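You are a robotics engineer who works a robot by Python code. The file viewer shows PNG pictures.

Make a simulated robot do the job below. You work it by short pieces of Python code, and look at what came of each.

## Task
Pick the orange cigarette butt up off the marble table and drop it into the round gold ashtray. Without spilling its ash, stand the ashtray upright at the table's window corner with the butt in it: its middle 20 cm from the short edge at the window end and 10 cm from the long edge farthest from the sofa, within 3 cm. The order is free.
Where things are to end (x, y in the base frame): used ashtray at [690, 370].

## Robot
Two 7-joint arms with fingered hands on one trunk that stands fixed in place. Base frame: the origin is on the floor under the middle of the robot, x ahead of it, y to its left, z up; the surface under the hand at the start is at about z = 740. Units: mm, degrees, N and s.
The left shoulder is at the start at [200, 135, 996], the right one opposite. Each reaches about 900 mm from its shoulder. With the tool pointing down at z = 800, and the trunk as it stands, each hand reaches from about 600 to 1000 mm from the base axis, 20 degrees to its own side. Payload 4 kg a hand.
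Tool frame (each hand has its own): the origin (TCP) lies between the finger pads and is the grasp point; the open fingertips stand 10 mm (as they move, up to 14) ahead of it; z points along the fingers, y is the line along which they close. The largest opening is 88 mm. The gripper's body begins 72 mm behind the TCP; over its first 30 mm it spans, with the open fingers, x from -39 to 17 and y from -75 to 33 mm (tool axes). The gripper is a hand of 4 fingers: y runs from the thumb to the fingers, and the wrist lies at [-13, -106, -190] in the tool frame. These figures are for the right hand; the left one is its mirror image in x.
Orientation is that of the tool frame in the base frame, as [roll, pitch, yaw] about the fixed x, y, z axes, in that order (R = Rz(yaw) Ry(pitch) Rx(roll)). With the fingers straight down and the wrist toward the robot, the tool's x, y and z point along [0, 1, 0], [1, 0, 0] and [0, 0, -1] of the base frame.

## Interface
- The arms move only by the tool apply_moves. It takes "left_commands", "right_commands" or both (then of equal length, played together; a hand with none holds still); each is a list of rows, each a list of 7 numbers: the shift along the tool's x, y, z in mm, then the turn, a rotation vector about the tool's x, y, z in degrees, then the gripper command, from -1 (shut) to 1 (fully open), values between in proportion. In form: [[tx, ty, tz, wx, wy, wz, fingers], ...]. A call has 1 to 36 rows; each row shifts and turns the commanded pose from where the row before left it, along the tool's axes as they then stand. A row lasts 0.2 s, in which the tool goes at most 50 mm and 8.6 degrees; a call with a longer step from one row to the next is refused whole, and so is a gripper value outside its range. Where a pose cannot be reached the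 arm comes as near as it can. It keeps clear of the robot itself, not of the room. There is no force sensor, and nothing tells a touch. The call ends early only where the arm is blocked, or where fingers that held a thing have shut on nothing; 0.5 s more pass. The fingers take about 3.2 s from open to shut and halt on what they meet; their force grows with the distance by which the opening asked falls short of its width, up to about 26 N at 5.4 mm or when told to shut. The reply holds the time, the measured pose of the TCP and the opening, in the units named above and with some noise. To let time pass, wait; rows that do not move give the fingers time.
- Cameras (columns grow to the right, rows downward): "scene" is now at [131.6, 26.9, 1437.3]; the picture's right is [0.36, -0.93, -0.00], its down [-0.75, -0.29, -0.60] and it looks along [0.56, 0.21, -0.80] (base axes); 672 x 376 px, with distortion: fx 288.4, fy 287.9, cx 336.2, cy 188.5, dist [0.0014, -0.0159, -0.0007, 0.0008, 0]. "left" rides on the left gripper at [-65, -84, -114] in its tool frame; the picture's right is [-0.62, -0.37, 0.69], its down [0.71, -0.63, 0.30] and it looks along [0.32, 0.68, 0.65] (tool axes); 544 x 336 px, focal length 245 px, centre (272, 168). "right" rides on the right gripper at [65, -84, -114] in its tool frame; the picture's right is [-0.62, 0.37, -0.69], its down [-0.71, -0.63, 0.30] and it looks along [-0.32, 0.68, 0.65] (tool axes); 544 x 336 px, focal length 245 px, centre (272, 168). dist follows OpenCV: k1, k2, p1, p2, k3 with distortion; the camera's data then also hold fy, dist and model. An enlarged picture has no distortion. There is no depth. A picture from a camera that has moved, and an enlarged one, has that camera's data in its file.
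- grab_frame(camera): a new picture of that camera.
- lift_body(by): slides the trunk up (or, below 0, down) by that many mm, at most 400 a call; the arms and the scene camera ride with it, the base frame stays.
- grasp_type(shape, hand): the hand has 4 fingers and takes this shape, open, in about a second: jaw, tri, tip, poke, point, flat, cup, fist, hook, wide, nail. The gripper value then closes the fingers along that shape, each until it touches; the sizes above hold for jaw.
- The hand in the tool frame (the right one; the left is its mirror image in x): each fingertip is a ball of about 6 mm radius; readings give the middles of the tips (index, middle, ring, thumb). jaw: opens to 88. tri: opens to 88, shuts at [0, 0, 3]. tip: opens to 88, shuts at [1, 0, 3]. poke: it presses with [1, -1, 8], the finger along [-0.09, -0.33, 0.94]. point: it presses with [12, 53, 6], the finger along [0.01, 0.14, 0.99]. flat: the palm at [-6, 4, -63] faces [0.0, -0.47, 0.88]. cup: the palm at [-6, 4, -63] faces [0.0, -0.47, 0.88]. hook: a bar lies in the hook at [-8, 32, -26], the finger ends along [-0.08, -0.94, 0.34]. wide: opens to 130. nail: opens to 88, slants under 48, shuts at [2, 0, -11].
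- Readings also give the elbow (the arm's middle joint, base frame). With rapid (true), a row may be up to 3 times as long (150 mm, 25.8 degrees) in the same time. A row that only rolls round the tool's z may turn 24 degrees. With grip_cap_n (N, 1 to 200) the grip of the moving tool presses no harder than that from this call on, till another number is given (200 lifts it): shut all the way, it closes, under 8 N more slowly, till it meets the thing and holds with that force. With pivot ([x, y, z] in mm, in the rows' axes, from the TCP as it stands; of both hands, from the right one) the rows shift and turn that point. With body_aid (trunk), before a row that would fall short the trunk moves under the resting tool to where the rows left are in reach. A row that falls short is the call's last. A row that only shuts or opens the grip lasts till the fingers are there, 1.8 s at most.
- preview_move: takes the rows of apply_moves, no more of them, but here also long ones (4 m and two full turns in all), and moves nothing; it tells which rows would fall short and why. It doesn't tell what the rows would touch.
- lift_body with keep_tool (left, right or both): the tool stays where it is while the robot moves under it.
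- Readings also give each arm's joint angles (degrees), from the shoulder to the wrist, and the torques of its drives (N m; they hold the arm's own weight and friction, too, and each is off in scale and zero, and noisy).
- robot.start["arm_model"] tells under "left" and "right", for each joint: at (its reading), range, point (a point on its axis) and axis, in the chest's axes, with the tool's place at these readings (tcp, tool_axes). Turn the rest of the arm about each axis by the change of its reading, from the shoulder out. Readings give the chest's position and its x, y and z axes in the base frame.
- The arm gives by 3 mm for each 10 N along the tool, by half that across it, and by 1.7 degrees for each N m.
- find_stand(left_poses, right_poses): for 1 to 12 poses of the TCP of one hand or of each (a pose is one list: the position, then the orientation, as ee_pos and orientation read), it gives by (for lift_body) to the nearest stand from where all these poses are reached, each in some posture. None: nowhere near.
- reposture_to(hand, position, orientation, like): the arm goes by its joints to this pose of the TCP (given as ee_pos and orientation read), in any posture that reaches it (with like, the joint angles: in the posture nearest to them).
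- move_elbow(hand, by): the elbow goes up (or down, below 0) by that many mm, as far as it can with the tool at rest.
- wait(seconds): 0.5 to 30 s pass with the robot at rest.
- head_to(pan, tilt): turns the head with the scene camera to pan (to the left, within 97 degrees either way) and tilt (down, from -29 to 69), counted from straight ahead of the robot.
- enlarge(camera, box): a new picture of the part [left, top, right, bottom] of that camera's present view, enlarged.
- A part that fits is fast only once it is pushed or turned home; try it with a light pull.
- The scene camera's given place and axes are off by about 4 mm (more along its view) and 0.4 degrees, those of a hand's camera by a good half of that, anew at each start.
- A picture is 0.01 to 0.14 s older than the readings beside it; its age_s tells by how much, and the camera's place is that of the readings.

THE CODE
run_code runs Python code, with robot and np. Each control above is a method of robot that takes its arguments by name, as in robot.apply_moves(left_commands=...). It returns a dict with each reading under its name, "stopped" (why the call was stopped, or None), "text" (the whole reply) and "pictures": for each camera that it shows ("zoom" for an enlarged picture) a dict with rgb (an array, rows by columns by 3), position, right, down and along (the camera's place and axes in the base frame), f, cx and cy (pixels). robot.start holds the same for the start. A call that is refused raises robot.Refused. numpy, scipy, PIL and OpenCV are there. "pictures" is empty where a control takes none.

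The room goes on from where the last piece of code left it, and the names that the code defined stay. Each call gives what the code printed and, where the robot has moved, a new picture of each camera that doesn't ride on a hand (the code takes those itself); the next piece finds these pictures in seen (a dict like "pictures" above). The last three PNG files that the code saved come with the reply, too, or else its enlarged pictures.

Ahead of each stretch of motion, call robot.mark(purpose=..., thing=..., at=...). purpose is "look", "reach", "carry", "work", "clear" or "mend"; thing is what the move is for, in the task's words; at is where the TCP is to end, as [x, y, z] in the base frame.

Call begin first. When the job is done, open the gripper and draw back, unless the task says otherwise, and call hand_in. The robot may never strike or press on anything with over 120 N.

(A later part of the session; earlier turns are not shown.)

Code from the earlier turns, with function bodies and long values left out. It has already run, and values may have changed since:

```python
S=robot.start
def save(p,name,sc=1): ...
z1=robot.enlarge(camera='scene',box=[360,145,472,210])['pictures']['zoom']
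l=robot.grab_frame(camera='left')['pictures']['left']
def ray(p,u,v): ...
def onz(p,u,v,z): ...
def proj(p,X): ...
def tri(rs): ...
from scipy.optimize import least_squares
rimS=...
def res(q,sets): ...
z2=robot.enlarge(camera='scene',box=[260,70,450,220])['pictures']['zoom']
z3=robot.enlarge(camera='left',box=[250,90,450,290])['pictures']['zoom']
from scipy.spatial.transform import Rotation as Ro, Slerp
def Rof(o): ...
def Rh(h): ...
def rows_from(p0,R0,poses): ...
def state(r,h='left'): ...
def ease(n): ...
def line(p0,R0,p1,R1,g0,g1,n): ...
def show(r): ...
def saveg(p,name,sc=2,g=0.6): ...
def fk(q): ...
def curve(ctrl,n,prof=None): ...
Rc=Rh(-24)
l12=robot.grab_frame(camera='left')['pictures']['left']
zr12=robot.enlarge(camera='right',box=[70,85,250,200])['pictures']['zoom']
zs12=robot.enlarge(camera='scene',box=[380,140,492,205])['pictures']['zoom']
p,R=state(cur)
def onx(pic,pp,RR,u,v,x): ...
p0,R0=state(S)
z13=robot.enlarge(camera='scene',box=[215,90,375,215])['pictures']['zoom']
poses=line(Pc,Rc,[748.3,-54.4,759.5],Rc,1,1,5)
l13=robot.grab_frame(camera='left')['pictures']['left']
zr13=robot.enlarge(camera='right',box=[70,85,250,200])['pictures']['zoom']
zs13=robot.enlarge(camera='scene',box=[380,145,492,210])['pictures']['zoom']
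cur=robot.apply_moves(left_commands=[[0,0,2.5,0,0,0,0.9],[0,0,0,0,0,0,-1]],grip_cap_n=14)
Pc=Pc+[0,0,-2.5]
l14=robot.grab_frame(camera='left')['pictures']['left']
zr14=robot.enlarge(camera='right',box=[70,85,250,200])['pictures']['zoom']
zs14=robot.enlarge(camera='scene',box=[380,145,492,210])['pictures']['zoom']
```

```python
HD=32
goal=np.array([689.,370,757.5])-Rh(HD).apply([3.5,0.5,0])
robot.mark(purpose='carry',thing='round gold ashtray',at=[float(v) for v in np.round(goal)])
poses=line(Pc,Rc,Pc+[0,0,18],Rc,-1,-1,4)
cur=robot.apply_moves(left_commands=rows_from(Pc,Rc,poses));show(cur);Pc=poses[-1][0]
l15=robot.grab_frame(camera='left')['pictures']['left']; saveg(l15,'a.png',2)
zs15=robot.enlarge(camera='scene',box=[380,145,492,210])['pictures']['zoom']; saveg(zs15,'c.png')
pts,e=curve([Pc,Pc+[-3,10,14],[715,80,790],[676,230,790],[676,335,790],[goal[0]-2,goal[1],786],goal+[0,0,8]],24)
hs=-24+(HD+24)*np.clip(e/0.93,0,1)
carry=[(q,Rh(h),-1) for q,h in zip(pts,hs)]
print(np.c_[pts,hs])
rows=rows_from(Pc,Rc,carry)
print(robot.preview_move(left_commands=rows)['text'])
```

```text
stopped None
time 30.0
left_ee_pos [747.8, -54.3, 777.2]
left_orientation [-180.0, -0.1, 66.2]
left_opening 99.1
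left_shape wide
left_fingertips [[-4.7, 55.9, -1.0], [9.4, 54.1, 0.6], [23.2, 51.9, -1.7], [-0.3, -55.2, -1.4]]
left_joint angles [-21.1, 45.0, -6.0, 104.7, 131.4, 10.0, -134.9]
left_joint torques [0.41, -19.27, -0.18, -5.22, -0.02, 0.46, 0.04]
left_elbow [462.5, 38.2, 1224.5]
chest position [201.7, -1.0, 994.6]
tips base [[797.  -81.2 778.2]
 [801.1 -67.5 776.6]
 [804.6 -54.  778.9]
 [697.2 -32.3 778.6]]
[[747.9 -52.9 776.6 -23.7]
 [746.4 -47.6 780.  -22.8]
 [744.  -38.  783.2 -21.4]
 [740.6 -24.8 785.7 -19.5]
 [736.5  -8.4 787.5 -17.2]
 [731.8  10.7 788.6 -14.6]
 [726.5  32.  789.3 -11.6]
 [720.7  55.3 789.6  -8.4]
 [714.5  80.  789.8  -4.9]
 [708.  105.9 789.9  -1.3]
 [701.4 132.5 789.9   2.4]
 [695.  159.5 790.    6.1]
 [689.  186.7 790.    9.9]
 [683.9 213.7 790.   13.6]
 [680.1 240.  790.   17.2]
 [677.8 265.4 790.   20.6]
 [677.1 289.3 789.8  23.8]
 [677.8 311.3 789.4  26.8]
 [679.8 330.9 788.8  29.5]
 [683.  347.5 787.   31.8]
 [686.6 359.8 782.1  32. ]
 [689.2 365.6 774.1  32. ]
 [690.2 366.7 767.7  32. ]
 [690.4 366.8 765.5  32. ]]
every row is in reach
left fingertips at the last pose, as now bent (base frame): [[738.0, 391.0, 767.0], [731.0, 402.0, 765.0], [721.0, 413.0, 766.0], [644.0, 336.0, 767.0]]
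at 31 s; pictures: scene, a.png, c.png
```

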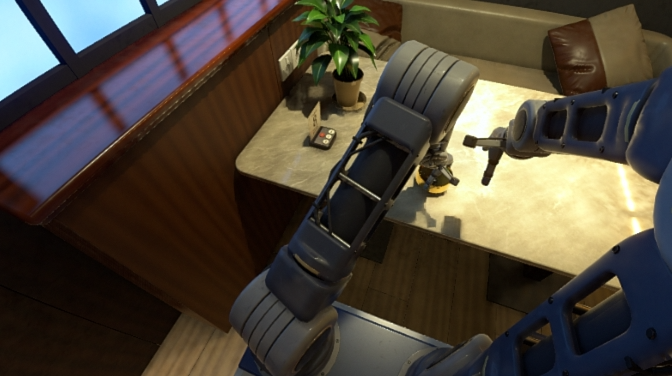

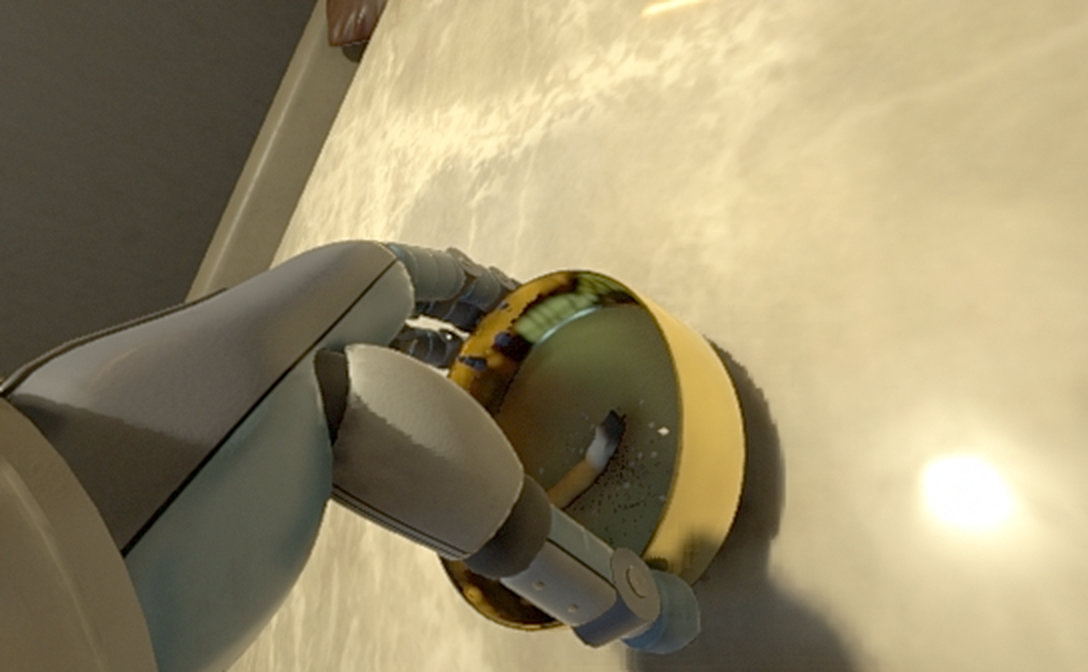

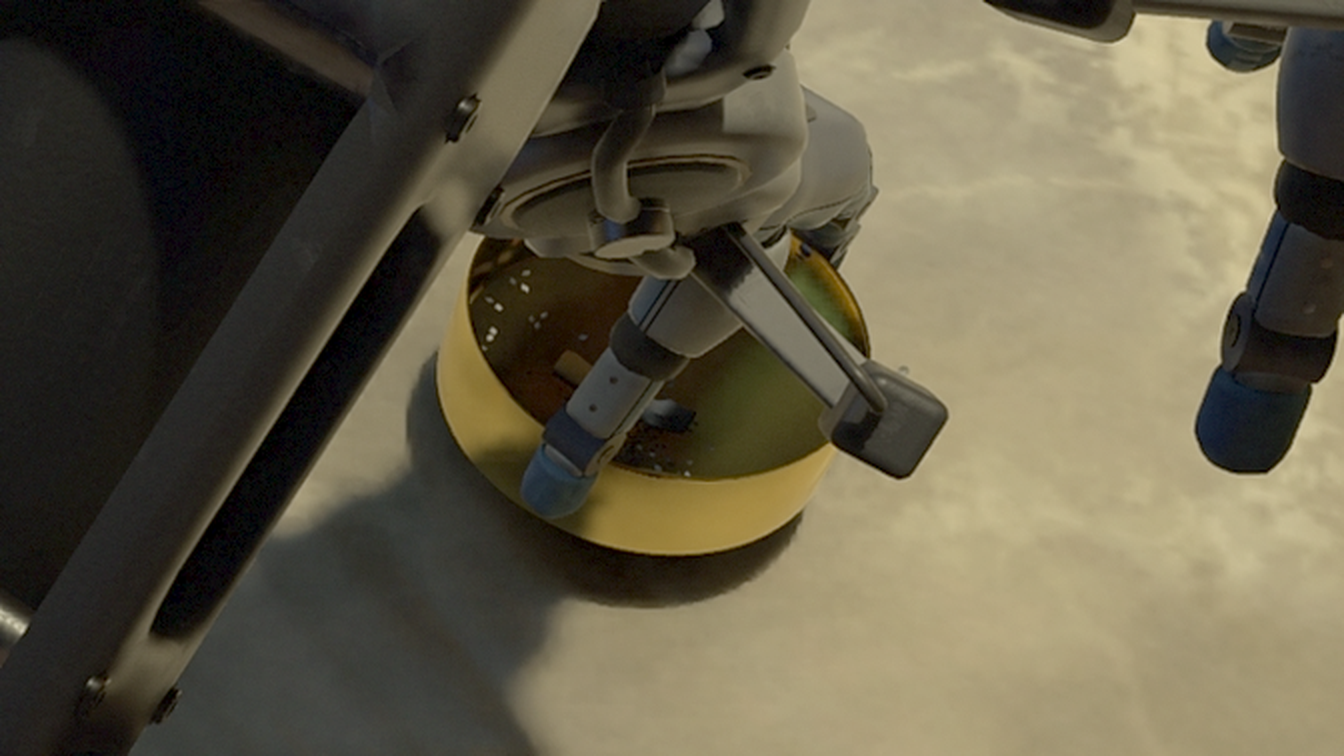

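```python
def sim(path,q0):
    q=np.array(q0,float);ch=np.array(cur['chest position']);out=[]
    for P,Q,_ in path:
        for it in range(30):
            t,Rt,ax,pt=fk(q)
            er=np.r_[(P-ch-t)/1000,(Q*Ro.from_matrix(Rt).inv()).as_rotvec()]
            Jm=np.r_[(np.cross(ax,t-pt)/1000).T,ax.T]
            q+=np.degrees(Jm.T@np.linalg.solve(Jm@Jm.T+1e-5*np.eye(6),er))*0.5
        out.append(q.copy())
    return np.array(out)
print(sim(carry,cur['left_joint angles']))
```

```text
[[ -20.6   45.3   -5.8  104.7  131.2   10.2 -134.9]
 [ -20.7   44.5   -6.4  105.5  131.6   10.2 -134.8]
 [ -20.9   43.7   -7.7  106.8  132.6   10.7 -134.7]
 [ -21.4   42.8   -9.6  108.5  134.    11.6 -134.8]
 [ -21.8   42.   -11.8  110.4  135.7   12.7 -135. ]
 [ -22.2   41.3  -14.3  112.5  137.5   14.  -135.2]
 [ -22.3   40.7  -16.7  114.7  139.4   15.3 -135.5]
 [ -22.2   40.2  -19.1  116.8  141.1   16.6 -135.7]
 [ -21.7   39.8  -21.3  118.8  142.7   17.8 -135.8]
 [ -20.8   39.4  -23.3  120.7  144.    18.9 -135.8]
 [ -19.5   39.2  -25.   122.2  145.1   19.8 -135.7]
 [ -17.8   39.1  -26.5  123.4  145.8   20.5 -135.4]
 [ -15.8   39.1  -27.7  124.2  146.3   21.  -134.9]
 [ -13.5   39.2  -28.6  124.5  146.4   21.1 -134.2]
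 [ -10.9   39.4  -29.1  124.3  146.2   20.9 -133.3]
 [  -8.2   39.8  -29.3  123.5  145.9   20.4 -132.1]
 [  -5.4   40.3  -29.1  122.2  145.4   19.5 -130.9]
 [  -2.7   40.9  -28.7  120.6  144.8   18.3 -129.6]
 [  -0.2   41.6  -28.   118.7  144.3   16.9 -128.2]
 [   1.9   42.4  -27.3  116.7  144.    15.6 -127.1]
 [   4.3   43.6  -26.1  114.8  142.7   15.4 -126.7]
 [   5.2   45.1  -25.9  113.7  142.6   16.  -126.6]
 [   5.1   46.2  -26.1  113.3  143.1   16.7 -126.7]
 [   5.    46.6  -26.3  113.2  143.4   17.  -126.7]]
at 31 s; pictures: none, as the robot has not moved
```

```python
cur=robot.apply_moves(left_commands=rows);show(cur);Pc=carry[-1][0];Rc=carry[-1][1]
l16=robot.grab_frame(camera='left')['pictures']['left']; saveg(l16,'a.png',2)
zs16=robot.enlarge(camera='scene',box=[215,90,375,215])['pictures']['zoom']; saveg(zs16,'c.png')
```

```text
stopped None
time 40.1
left_ee_pos [689.7, 365.4, 767.3]
left_orientation [179.8, 0.2, 121.8]
left_opening 97.4
left_shape wide
left_fingertips [[-4.1, 53.7, -0.7], [9.3, 54.1, 1.9], [24.3, 50.8, 0.8], [-0.3, -55.2, -1.4]]
left_joint angles [2.9, 46.8, -28.7, 113.6, 140.7, 18.4, -122.9]
left_joint torques [-0.21, -17.05, -3.0, -3.84, 0.27, 0.49, -0.1]
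left_elbow [483.2, 166.9, 1220.4]
chest position [202.2, 0.6, 994.4]
tips base [[737.5 390.2 768.2]
 [730.8 401.8 765.6]
 [720.1 412.8 766.6]
 [642.9 336.1 768.5]]
at 41 s; pictures: scene, a.png, c.png
```

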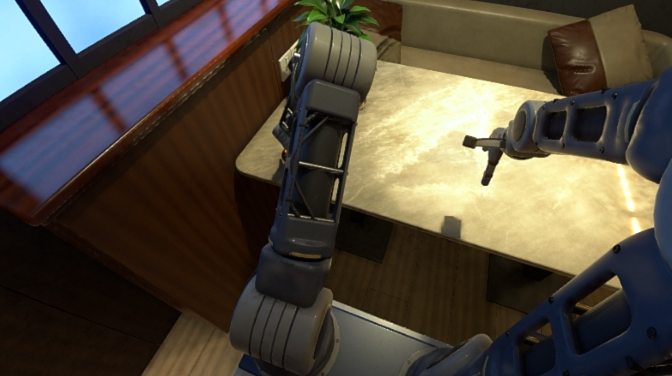

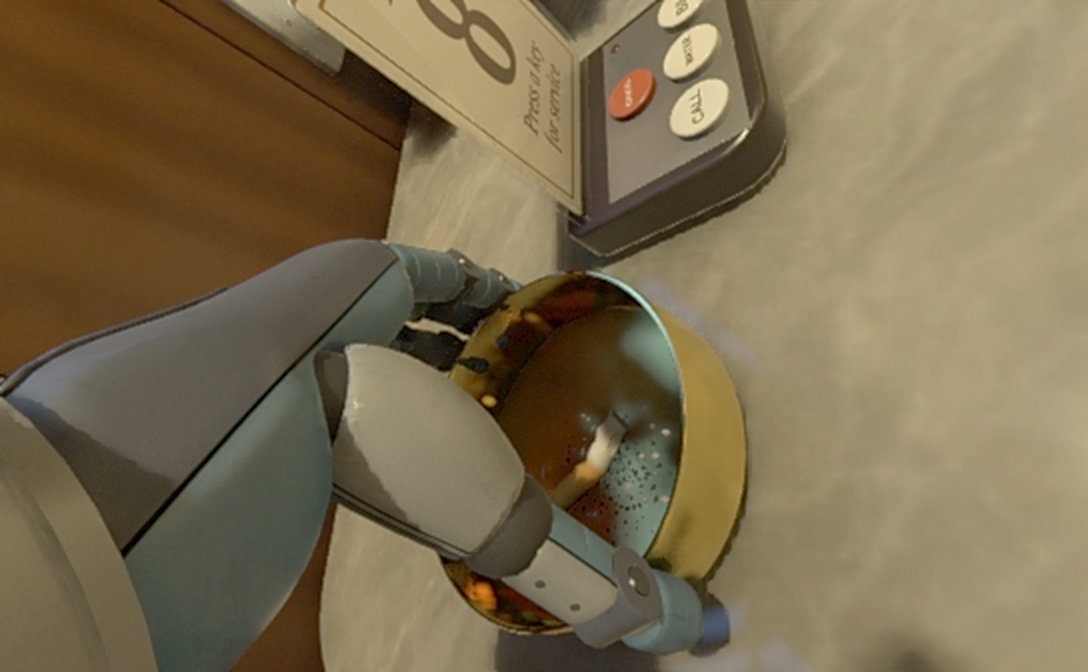

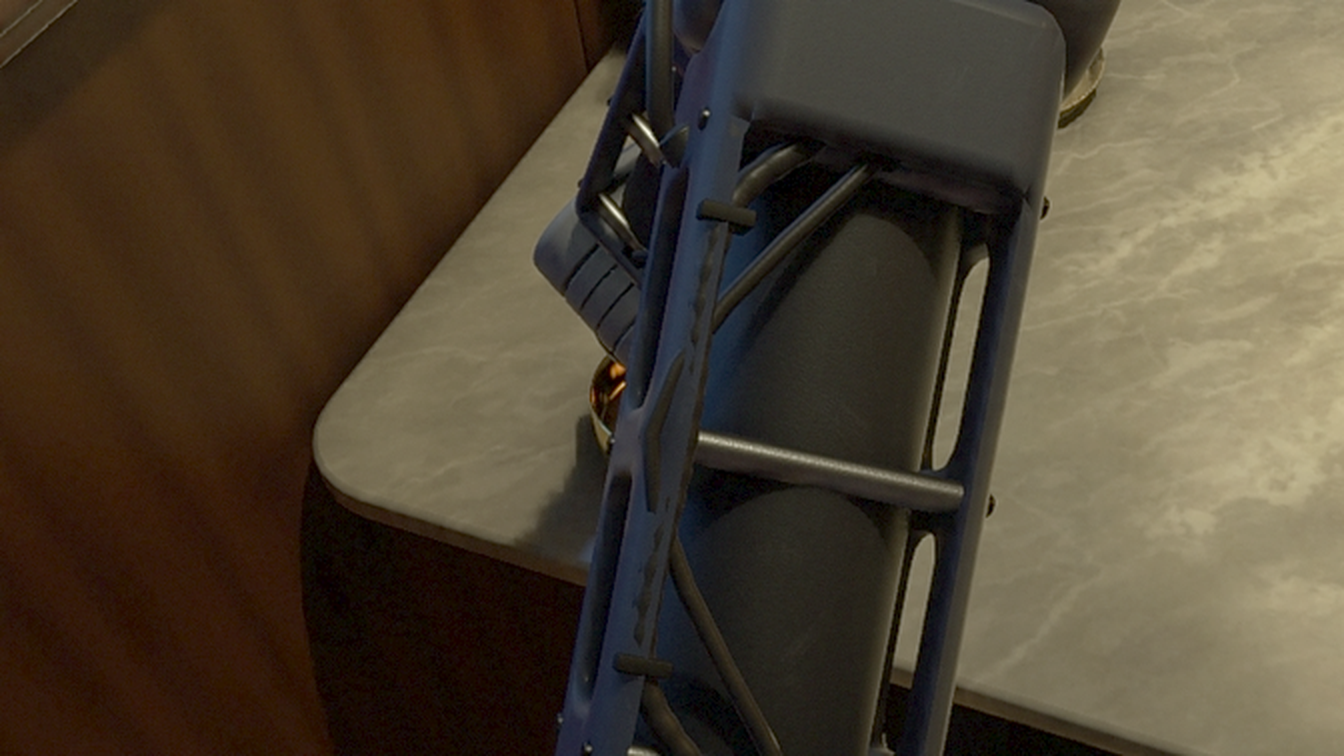

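```python
poses=line(Pc,Rc,Pc+[0,1,-9],Rc,-1,-1,3)
cur=robot.apply_moves(left_commands=rows_from(Pc,Rc,poses));show(cur);Pc=poses[-1][0]
l17=robot.grab_frame(camera='left')['pictures']['left']; saveg(l17,'a.png',2)
print([onz(l17,u/2,v/2,745.5) for u,v in [(603,256),(740,205)]])
```

```text
stopped None
time 41.4
left_ee_pos [691.3, 367.6, 760.3]
left_orientation [179.7, 0.2, 121.9]
left_opening 97.5
left_shape wide
left_fingertips [[-4.1, 53.7, -0.7], [9.3, 54.1, 1.9], [24.3, 50.8, 0.8], [-0.3, -55.2, -1.4]]
left_joint angles [2.5, 48.3, -29.5, 113.4, 141.5, 19.6, -123.0]
left_joint torques [0.32, -14.53, -3.02, -3.22, 0.15, -0.01, -0.04]
left_elbow [489.0, 167.2, 1214.3]
chest position [202.1, 0.5, 994.6]
tips base [[739.1 392.5 761.3]
 [732.3 404.1 758.7]
 [721.6 415.1 759.7]
 [644.6 338.2 761.4]]
[array([760. , 361.6, 745.5]), array([754.9, 308.6, 745.5])]
at 42 s; pictures: scene, a.png
```

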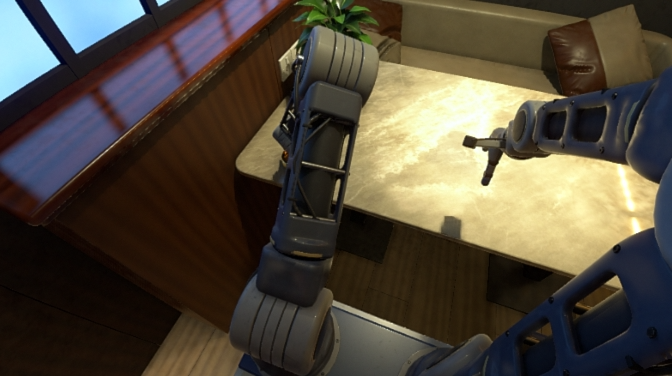

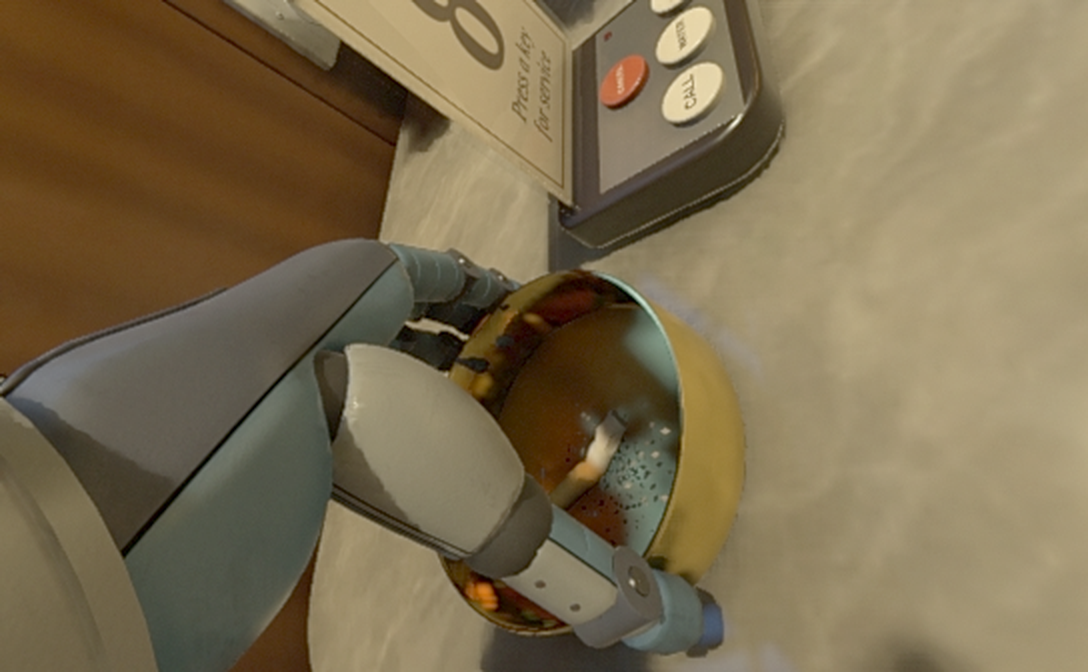

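```python
robot.mark(purpose='clear',thing='round gold ashtray',at=[625,345,910])
g=0.83
pts,e=curve([Pc,Pc+[0,0,45],Pc+[0,0,95],[625,345,910]],9)
poses=[(Pc,Rc,g)]+[(q,Rc,g if i<3 else 1) for i,q in enumerate(pts)]
rows=rows_from(Pc,Rc,poses)
pv=robot.preview_move(left_commands=rows);print(pv['text'])
cur=robot.apply_moves(left_commands=rows[:1]);show(cur)
if cur['left_opening']>110 and 'every row' in pv['text']:
    cur=robot.apply_moves(left_commands=rows[1:]);show(cur);Pc=pts[-1]
l18=robot.grab_frame(camera='left')['pictures']['left']; saveg(l18,'a.png',2)
zl18=robot.enlarge(camera='left',box=[255,120,445,240])['pictures']['zoom']; saveg(zl18,'b.png')
zs18=robot.enlarge(camera='scene',box=[280,120,480,232])['pictures']['zoom']; saveg(zs18,'c.png')
```

```text
every row is in reach
left fingertips at the last pose, as now bent (base frame): [[673.0, 369.0, 912.0], [665.0, 381.0, 909.0], [655.0, 392.0, 911.0], [578.0, 315.0, 912.0]]
stopped None
time 43.4
left_ee_pos [689.9, 366.9, 756.6]
left_orientation [179.9, 0.2, 121.8]
left_opening 118.7
left_shape wide
left_fingertips [[-4.3, 64.3, -8.4], [9.1, 66.2, -6.0], [23.1, 66.1, -8.9], [0.6, -65.4, -7.7]]
left_joint angles [2.4, 48.6, -29.5, 113.3, 141.6, 19.7, -122.9]
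left_joint torques [0.07, -17.28, -2.67, -3.81, 0.17, 0.37, -0.04]
left_elbow [490.8, 166.6, 1215.4]
chest position [202.2, 0.6, 994.4]
tips base [[746.8 397.1 765.1]
 [741.3 409.5 762.7]
 [733.9 421.4 765.5]
 [634.  333.  764.2]]
stopped None
time 45.7
left_ee_pos [624.5, 346.0, 910.7]
left_orientation [179.8, 0.1, 121.8]
left_opening 129.3
left_shape wide
left_fingertips [[-5.7, 69.9, -11.5], [9.2, 70.9, -10.7], [22.7, 70.5, -13.9], [-0.1, -70.6, -13.3]]
left_joint angles [22.6, 16.8, -4.9, 125.2, 122.5, -1.7, -117.9]
left_joint torques [0.51, -11.57, 0.17, -5.12, -0.04, 0.41, -0.07]
left_elbow [328.4, 191.7, 1331.1]
chest position [202.0, 0.6, 993.9]
tips base [[686.9 378.  922.5]
 [679.9 391.2 921.6]
 [672.4 402.4 924.8]
 [564.5 308.7 923.8]]
at 46 s; pictures: scene, a.png, b.png, c.png
```

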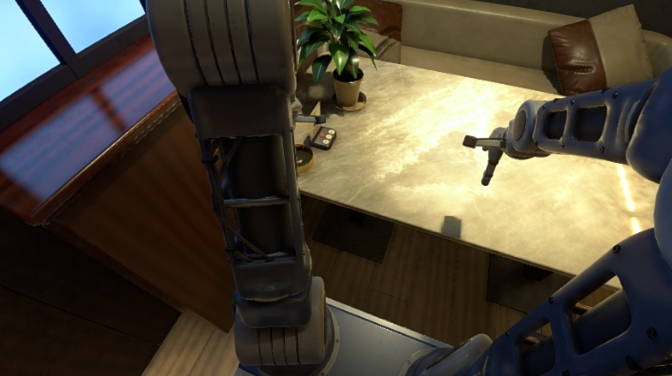

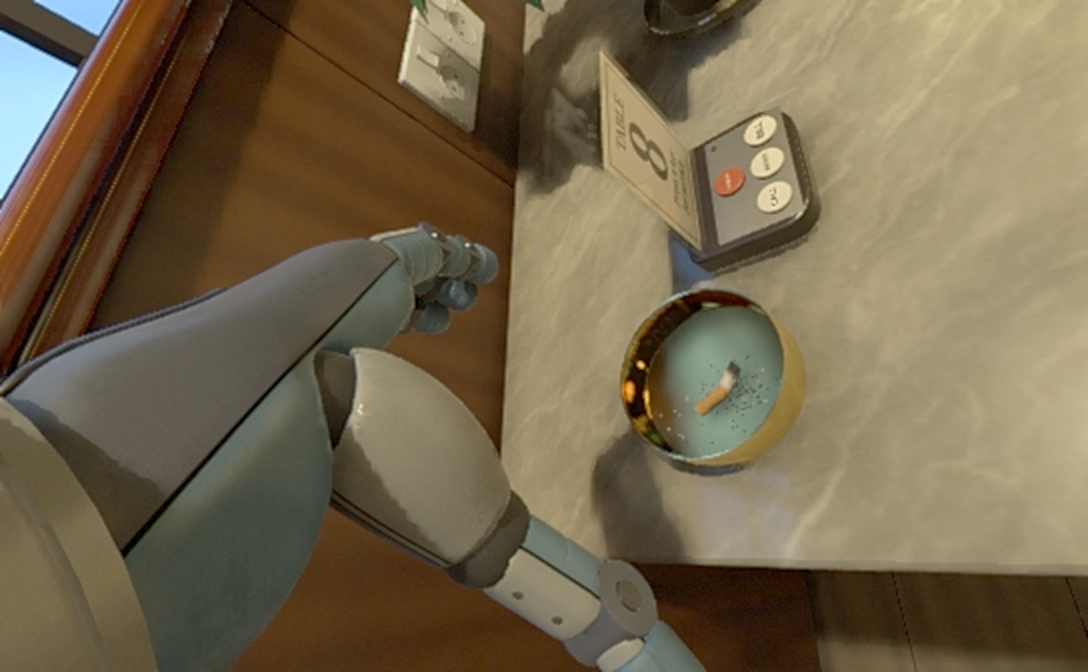

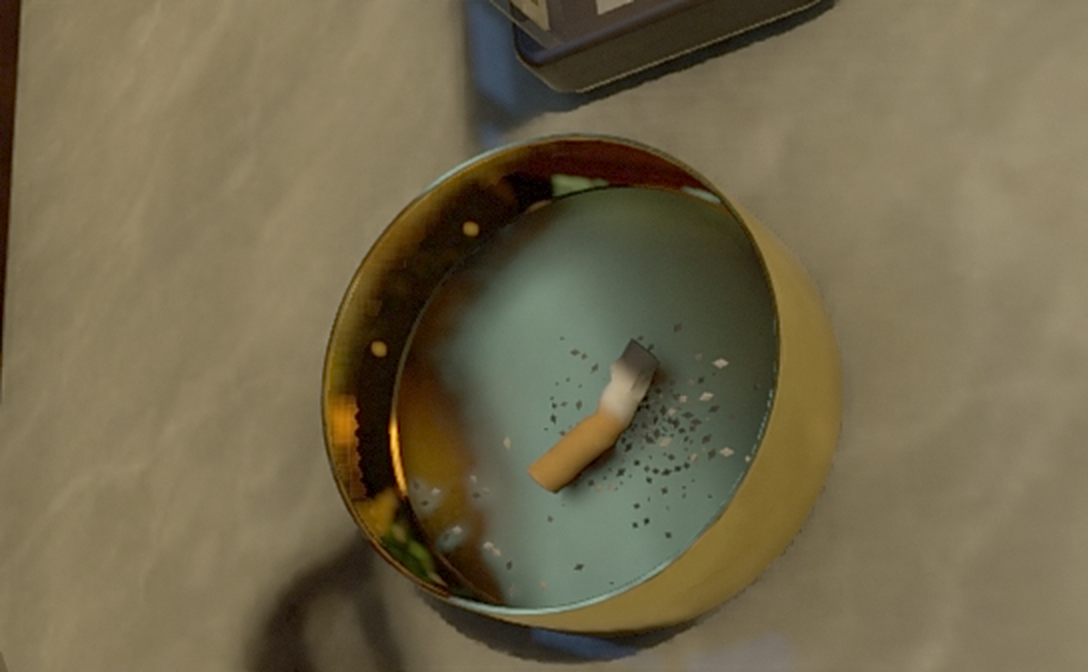

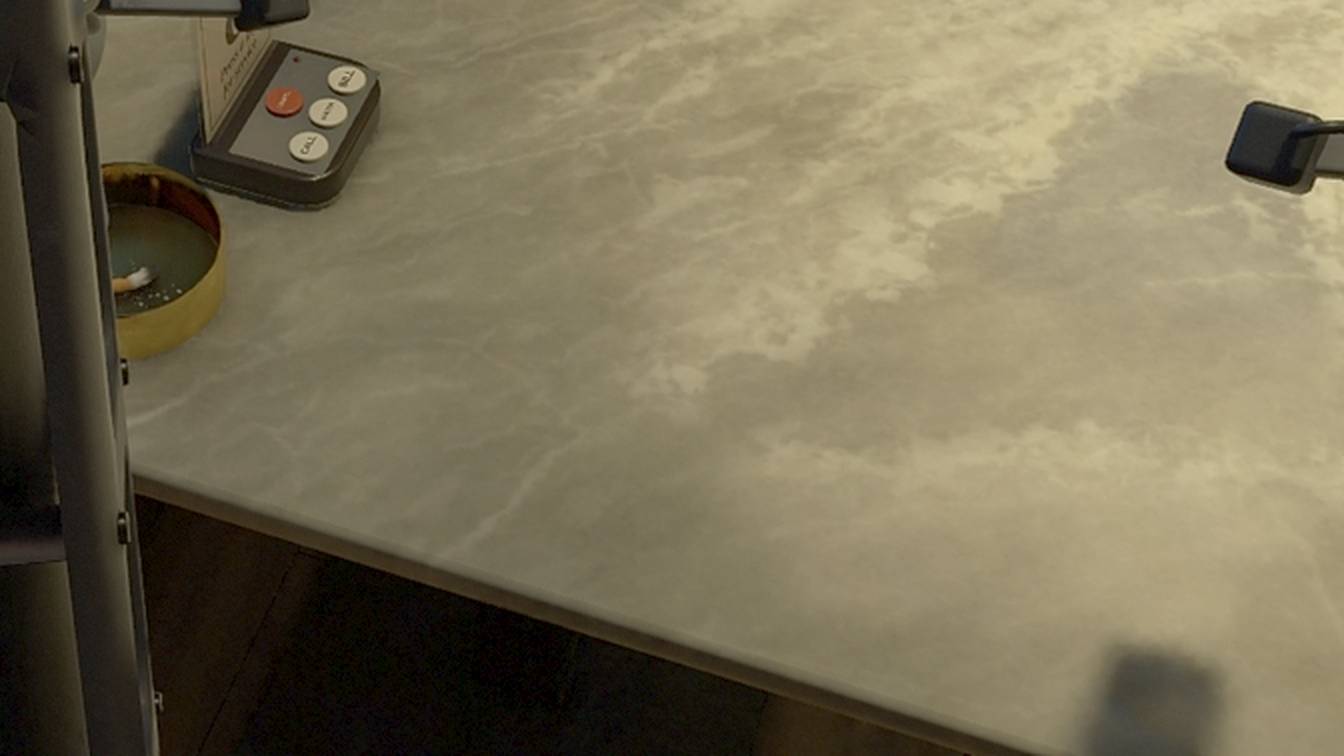

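```python
rim18=np.array([(322,400),(340,300),(400,212),(490,150),(580,133),(660,150),(730,205),(772,290),(778,380),(750,470),(690,550),(610,598),(530,613),(440,598),(370,540),(335,475)])/2
c=least_squares(lambda q:res([q[0],q[1],q[2],50],[(zl18,rim18)]),[690,370,775]).x;print('centre',c)
zt=c[2]-31
E1=np.array([onz(l18,u/2,v/2,zt) for u,v in [(700,566),(900,572),(1080,577)]]);E2=np.array([onz(l18,u/2,v/2,zt) for u,v in [(502,440),(508,320),(514,200)]])
print(E1,E2,'long edge',c[0]-E1[:,0].mean(),'short edge',E2[:,1].mean()-c[1])
print('red button before/after',onz(z2,254,163,760),onz(zs18,284/2,101/2,760))
```

```text
centre [687.1 368.7 777.9]
[[585.2 392.9 746.9]
 [584.9 298.8 746.9]
 [584.9 243.6 746.9]] [[679.6 565.8 746.9]
 [794.7 566.1 746.9]
 [939.1 566.6 746.9]] long edge 102.06791369831797 short edge 197.52132174574814
red button before/after [805.1 335.5 760. ] [804.  335.5 760. ]
at 46 s; pictures: none, as the robot has not moved
```

Request:
hand_in()

```text
Handed in.
```

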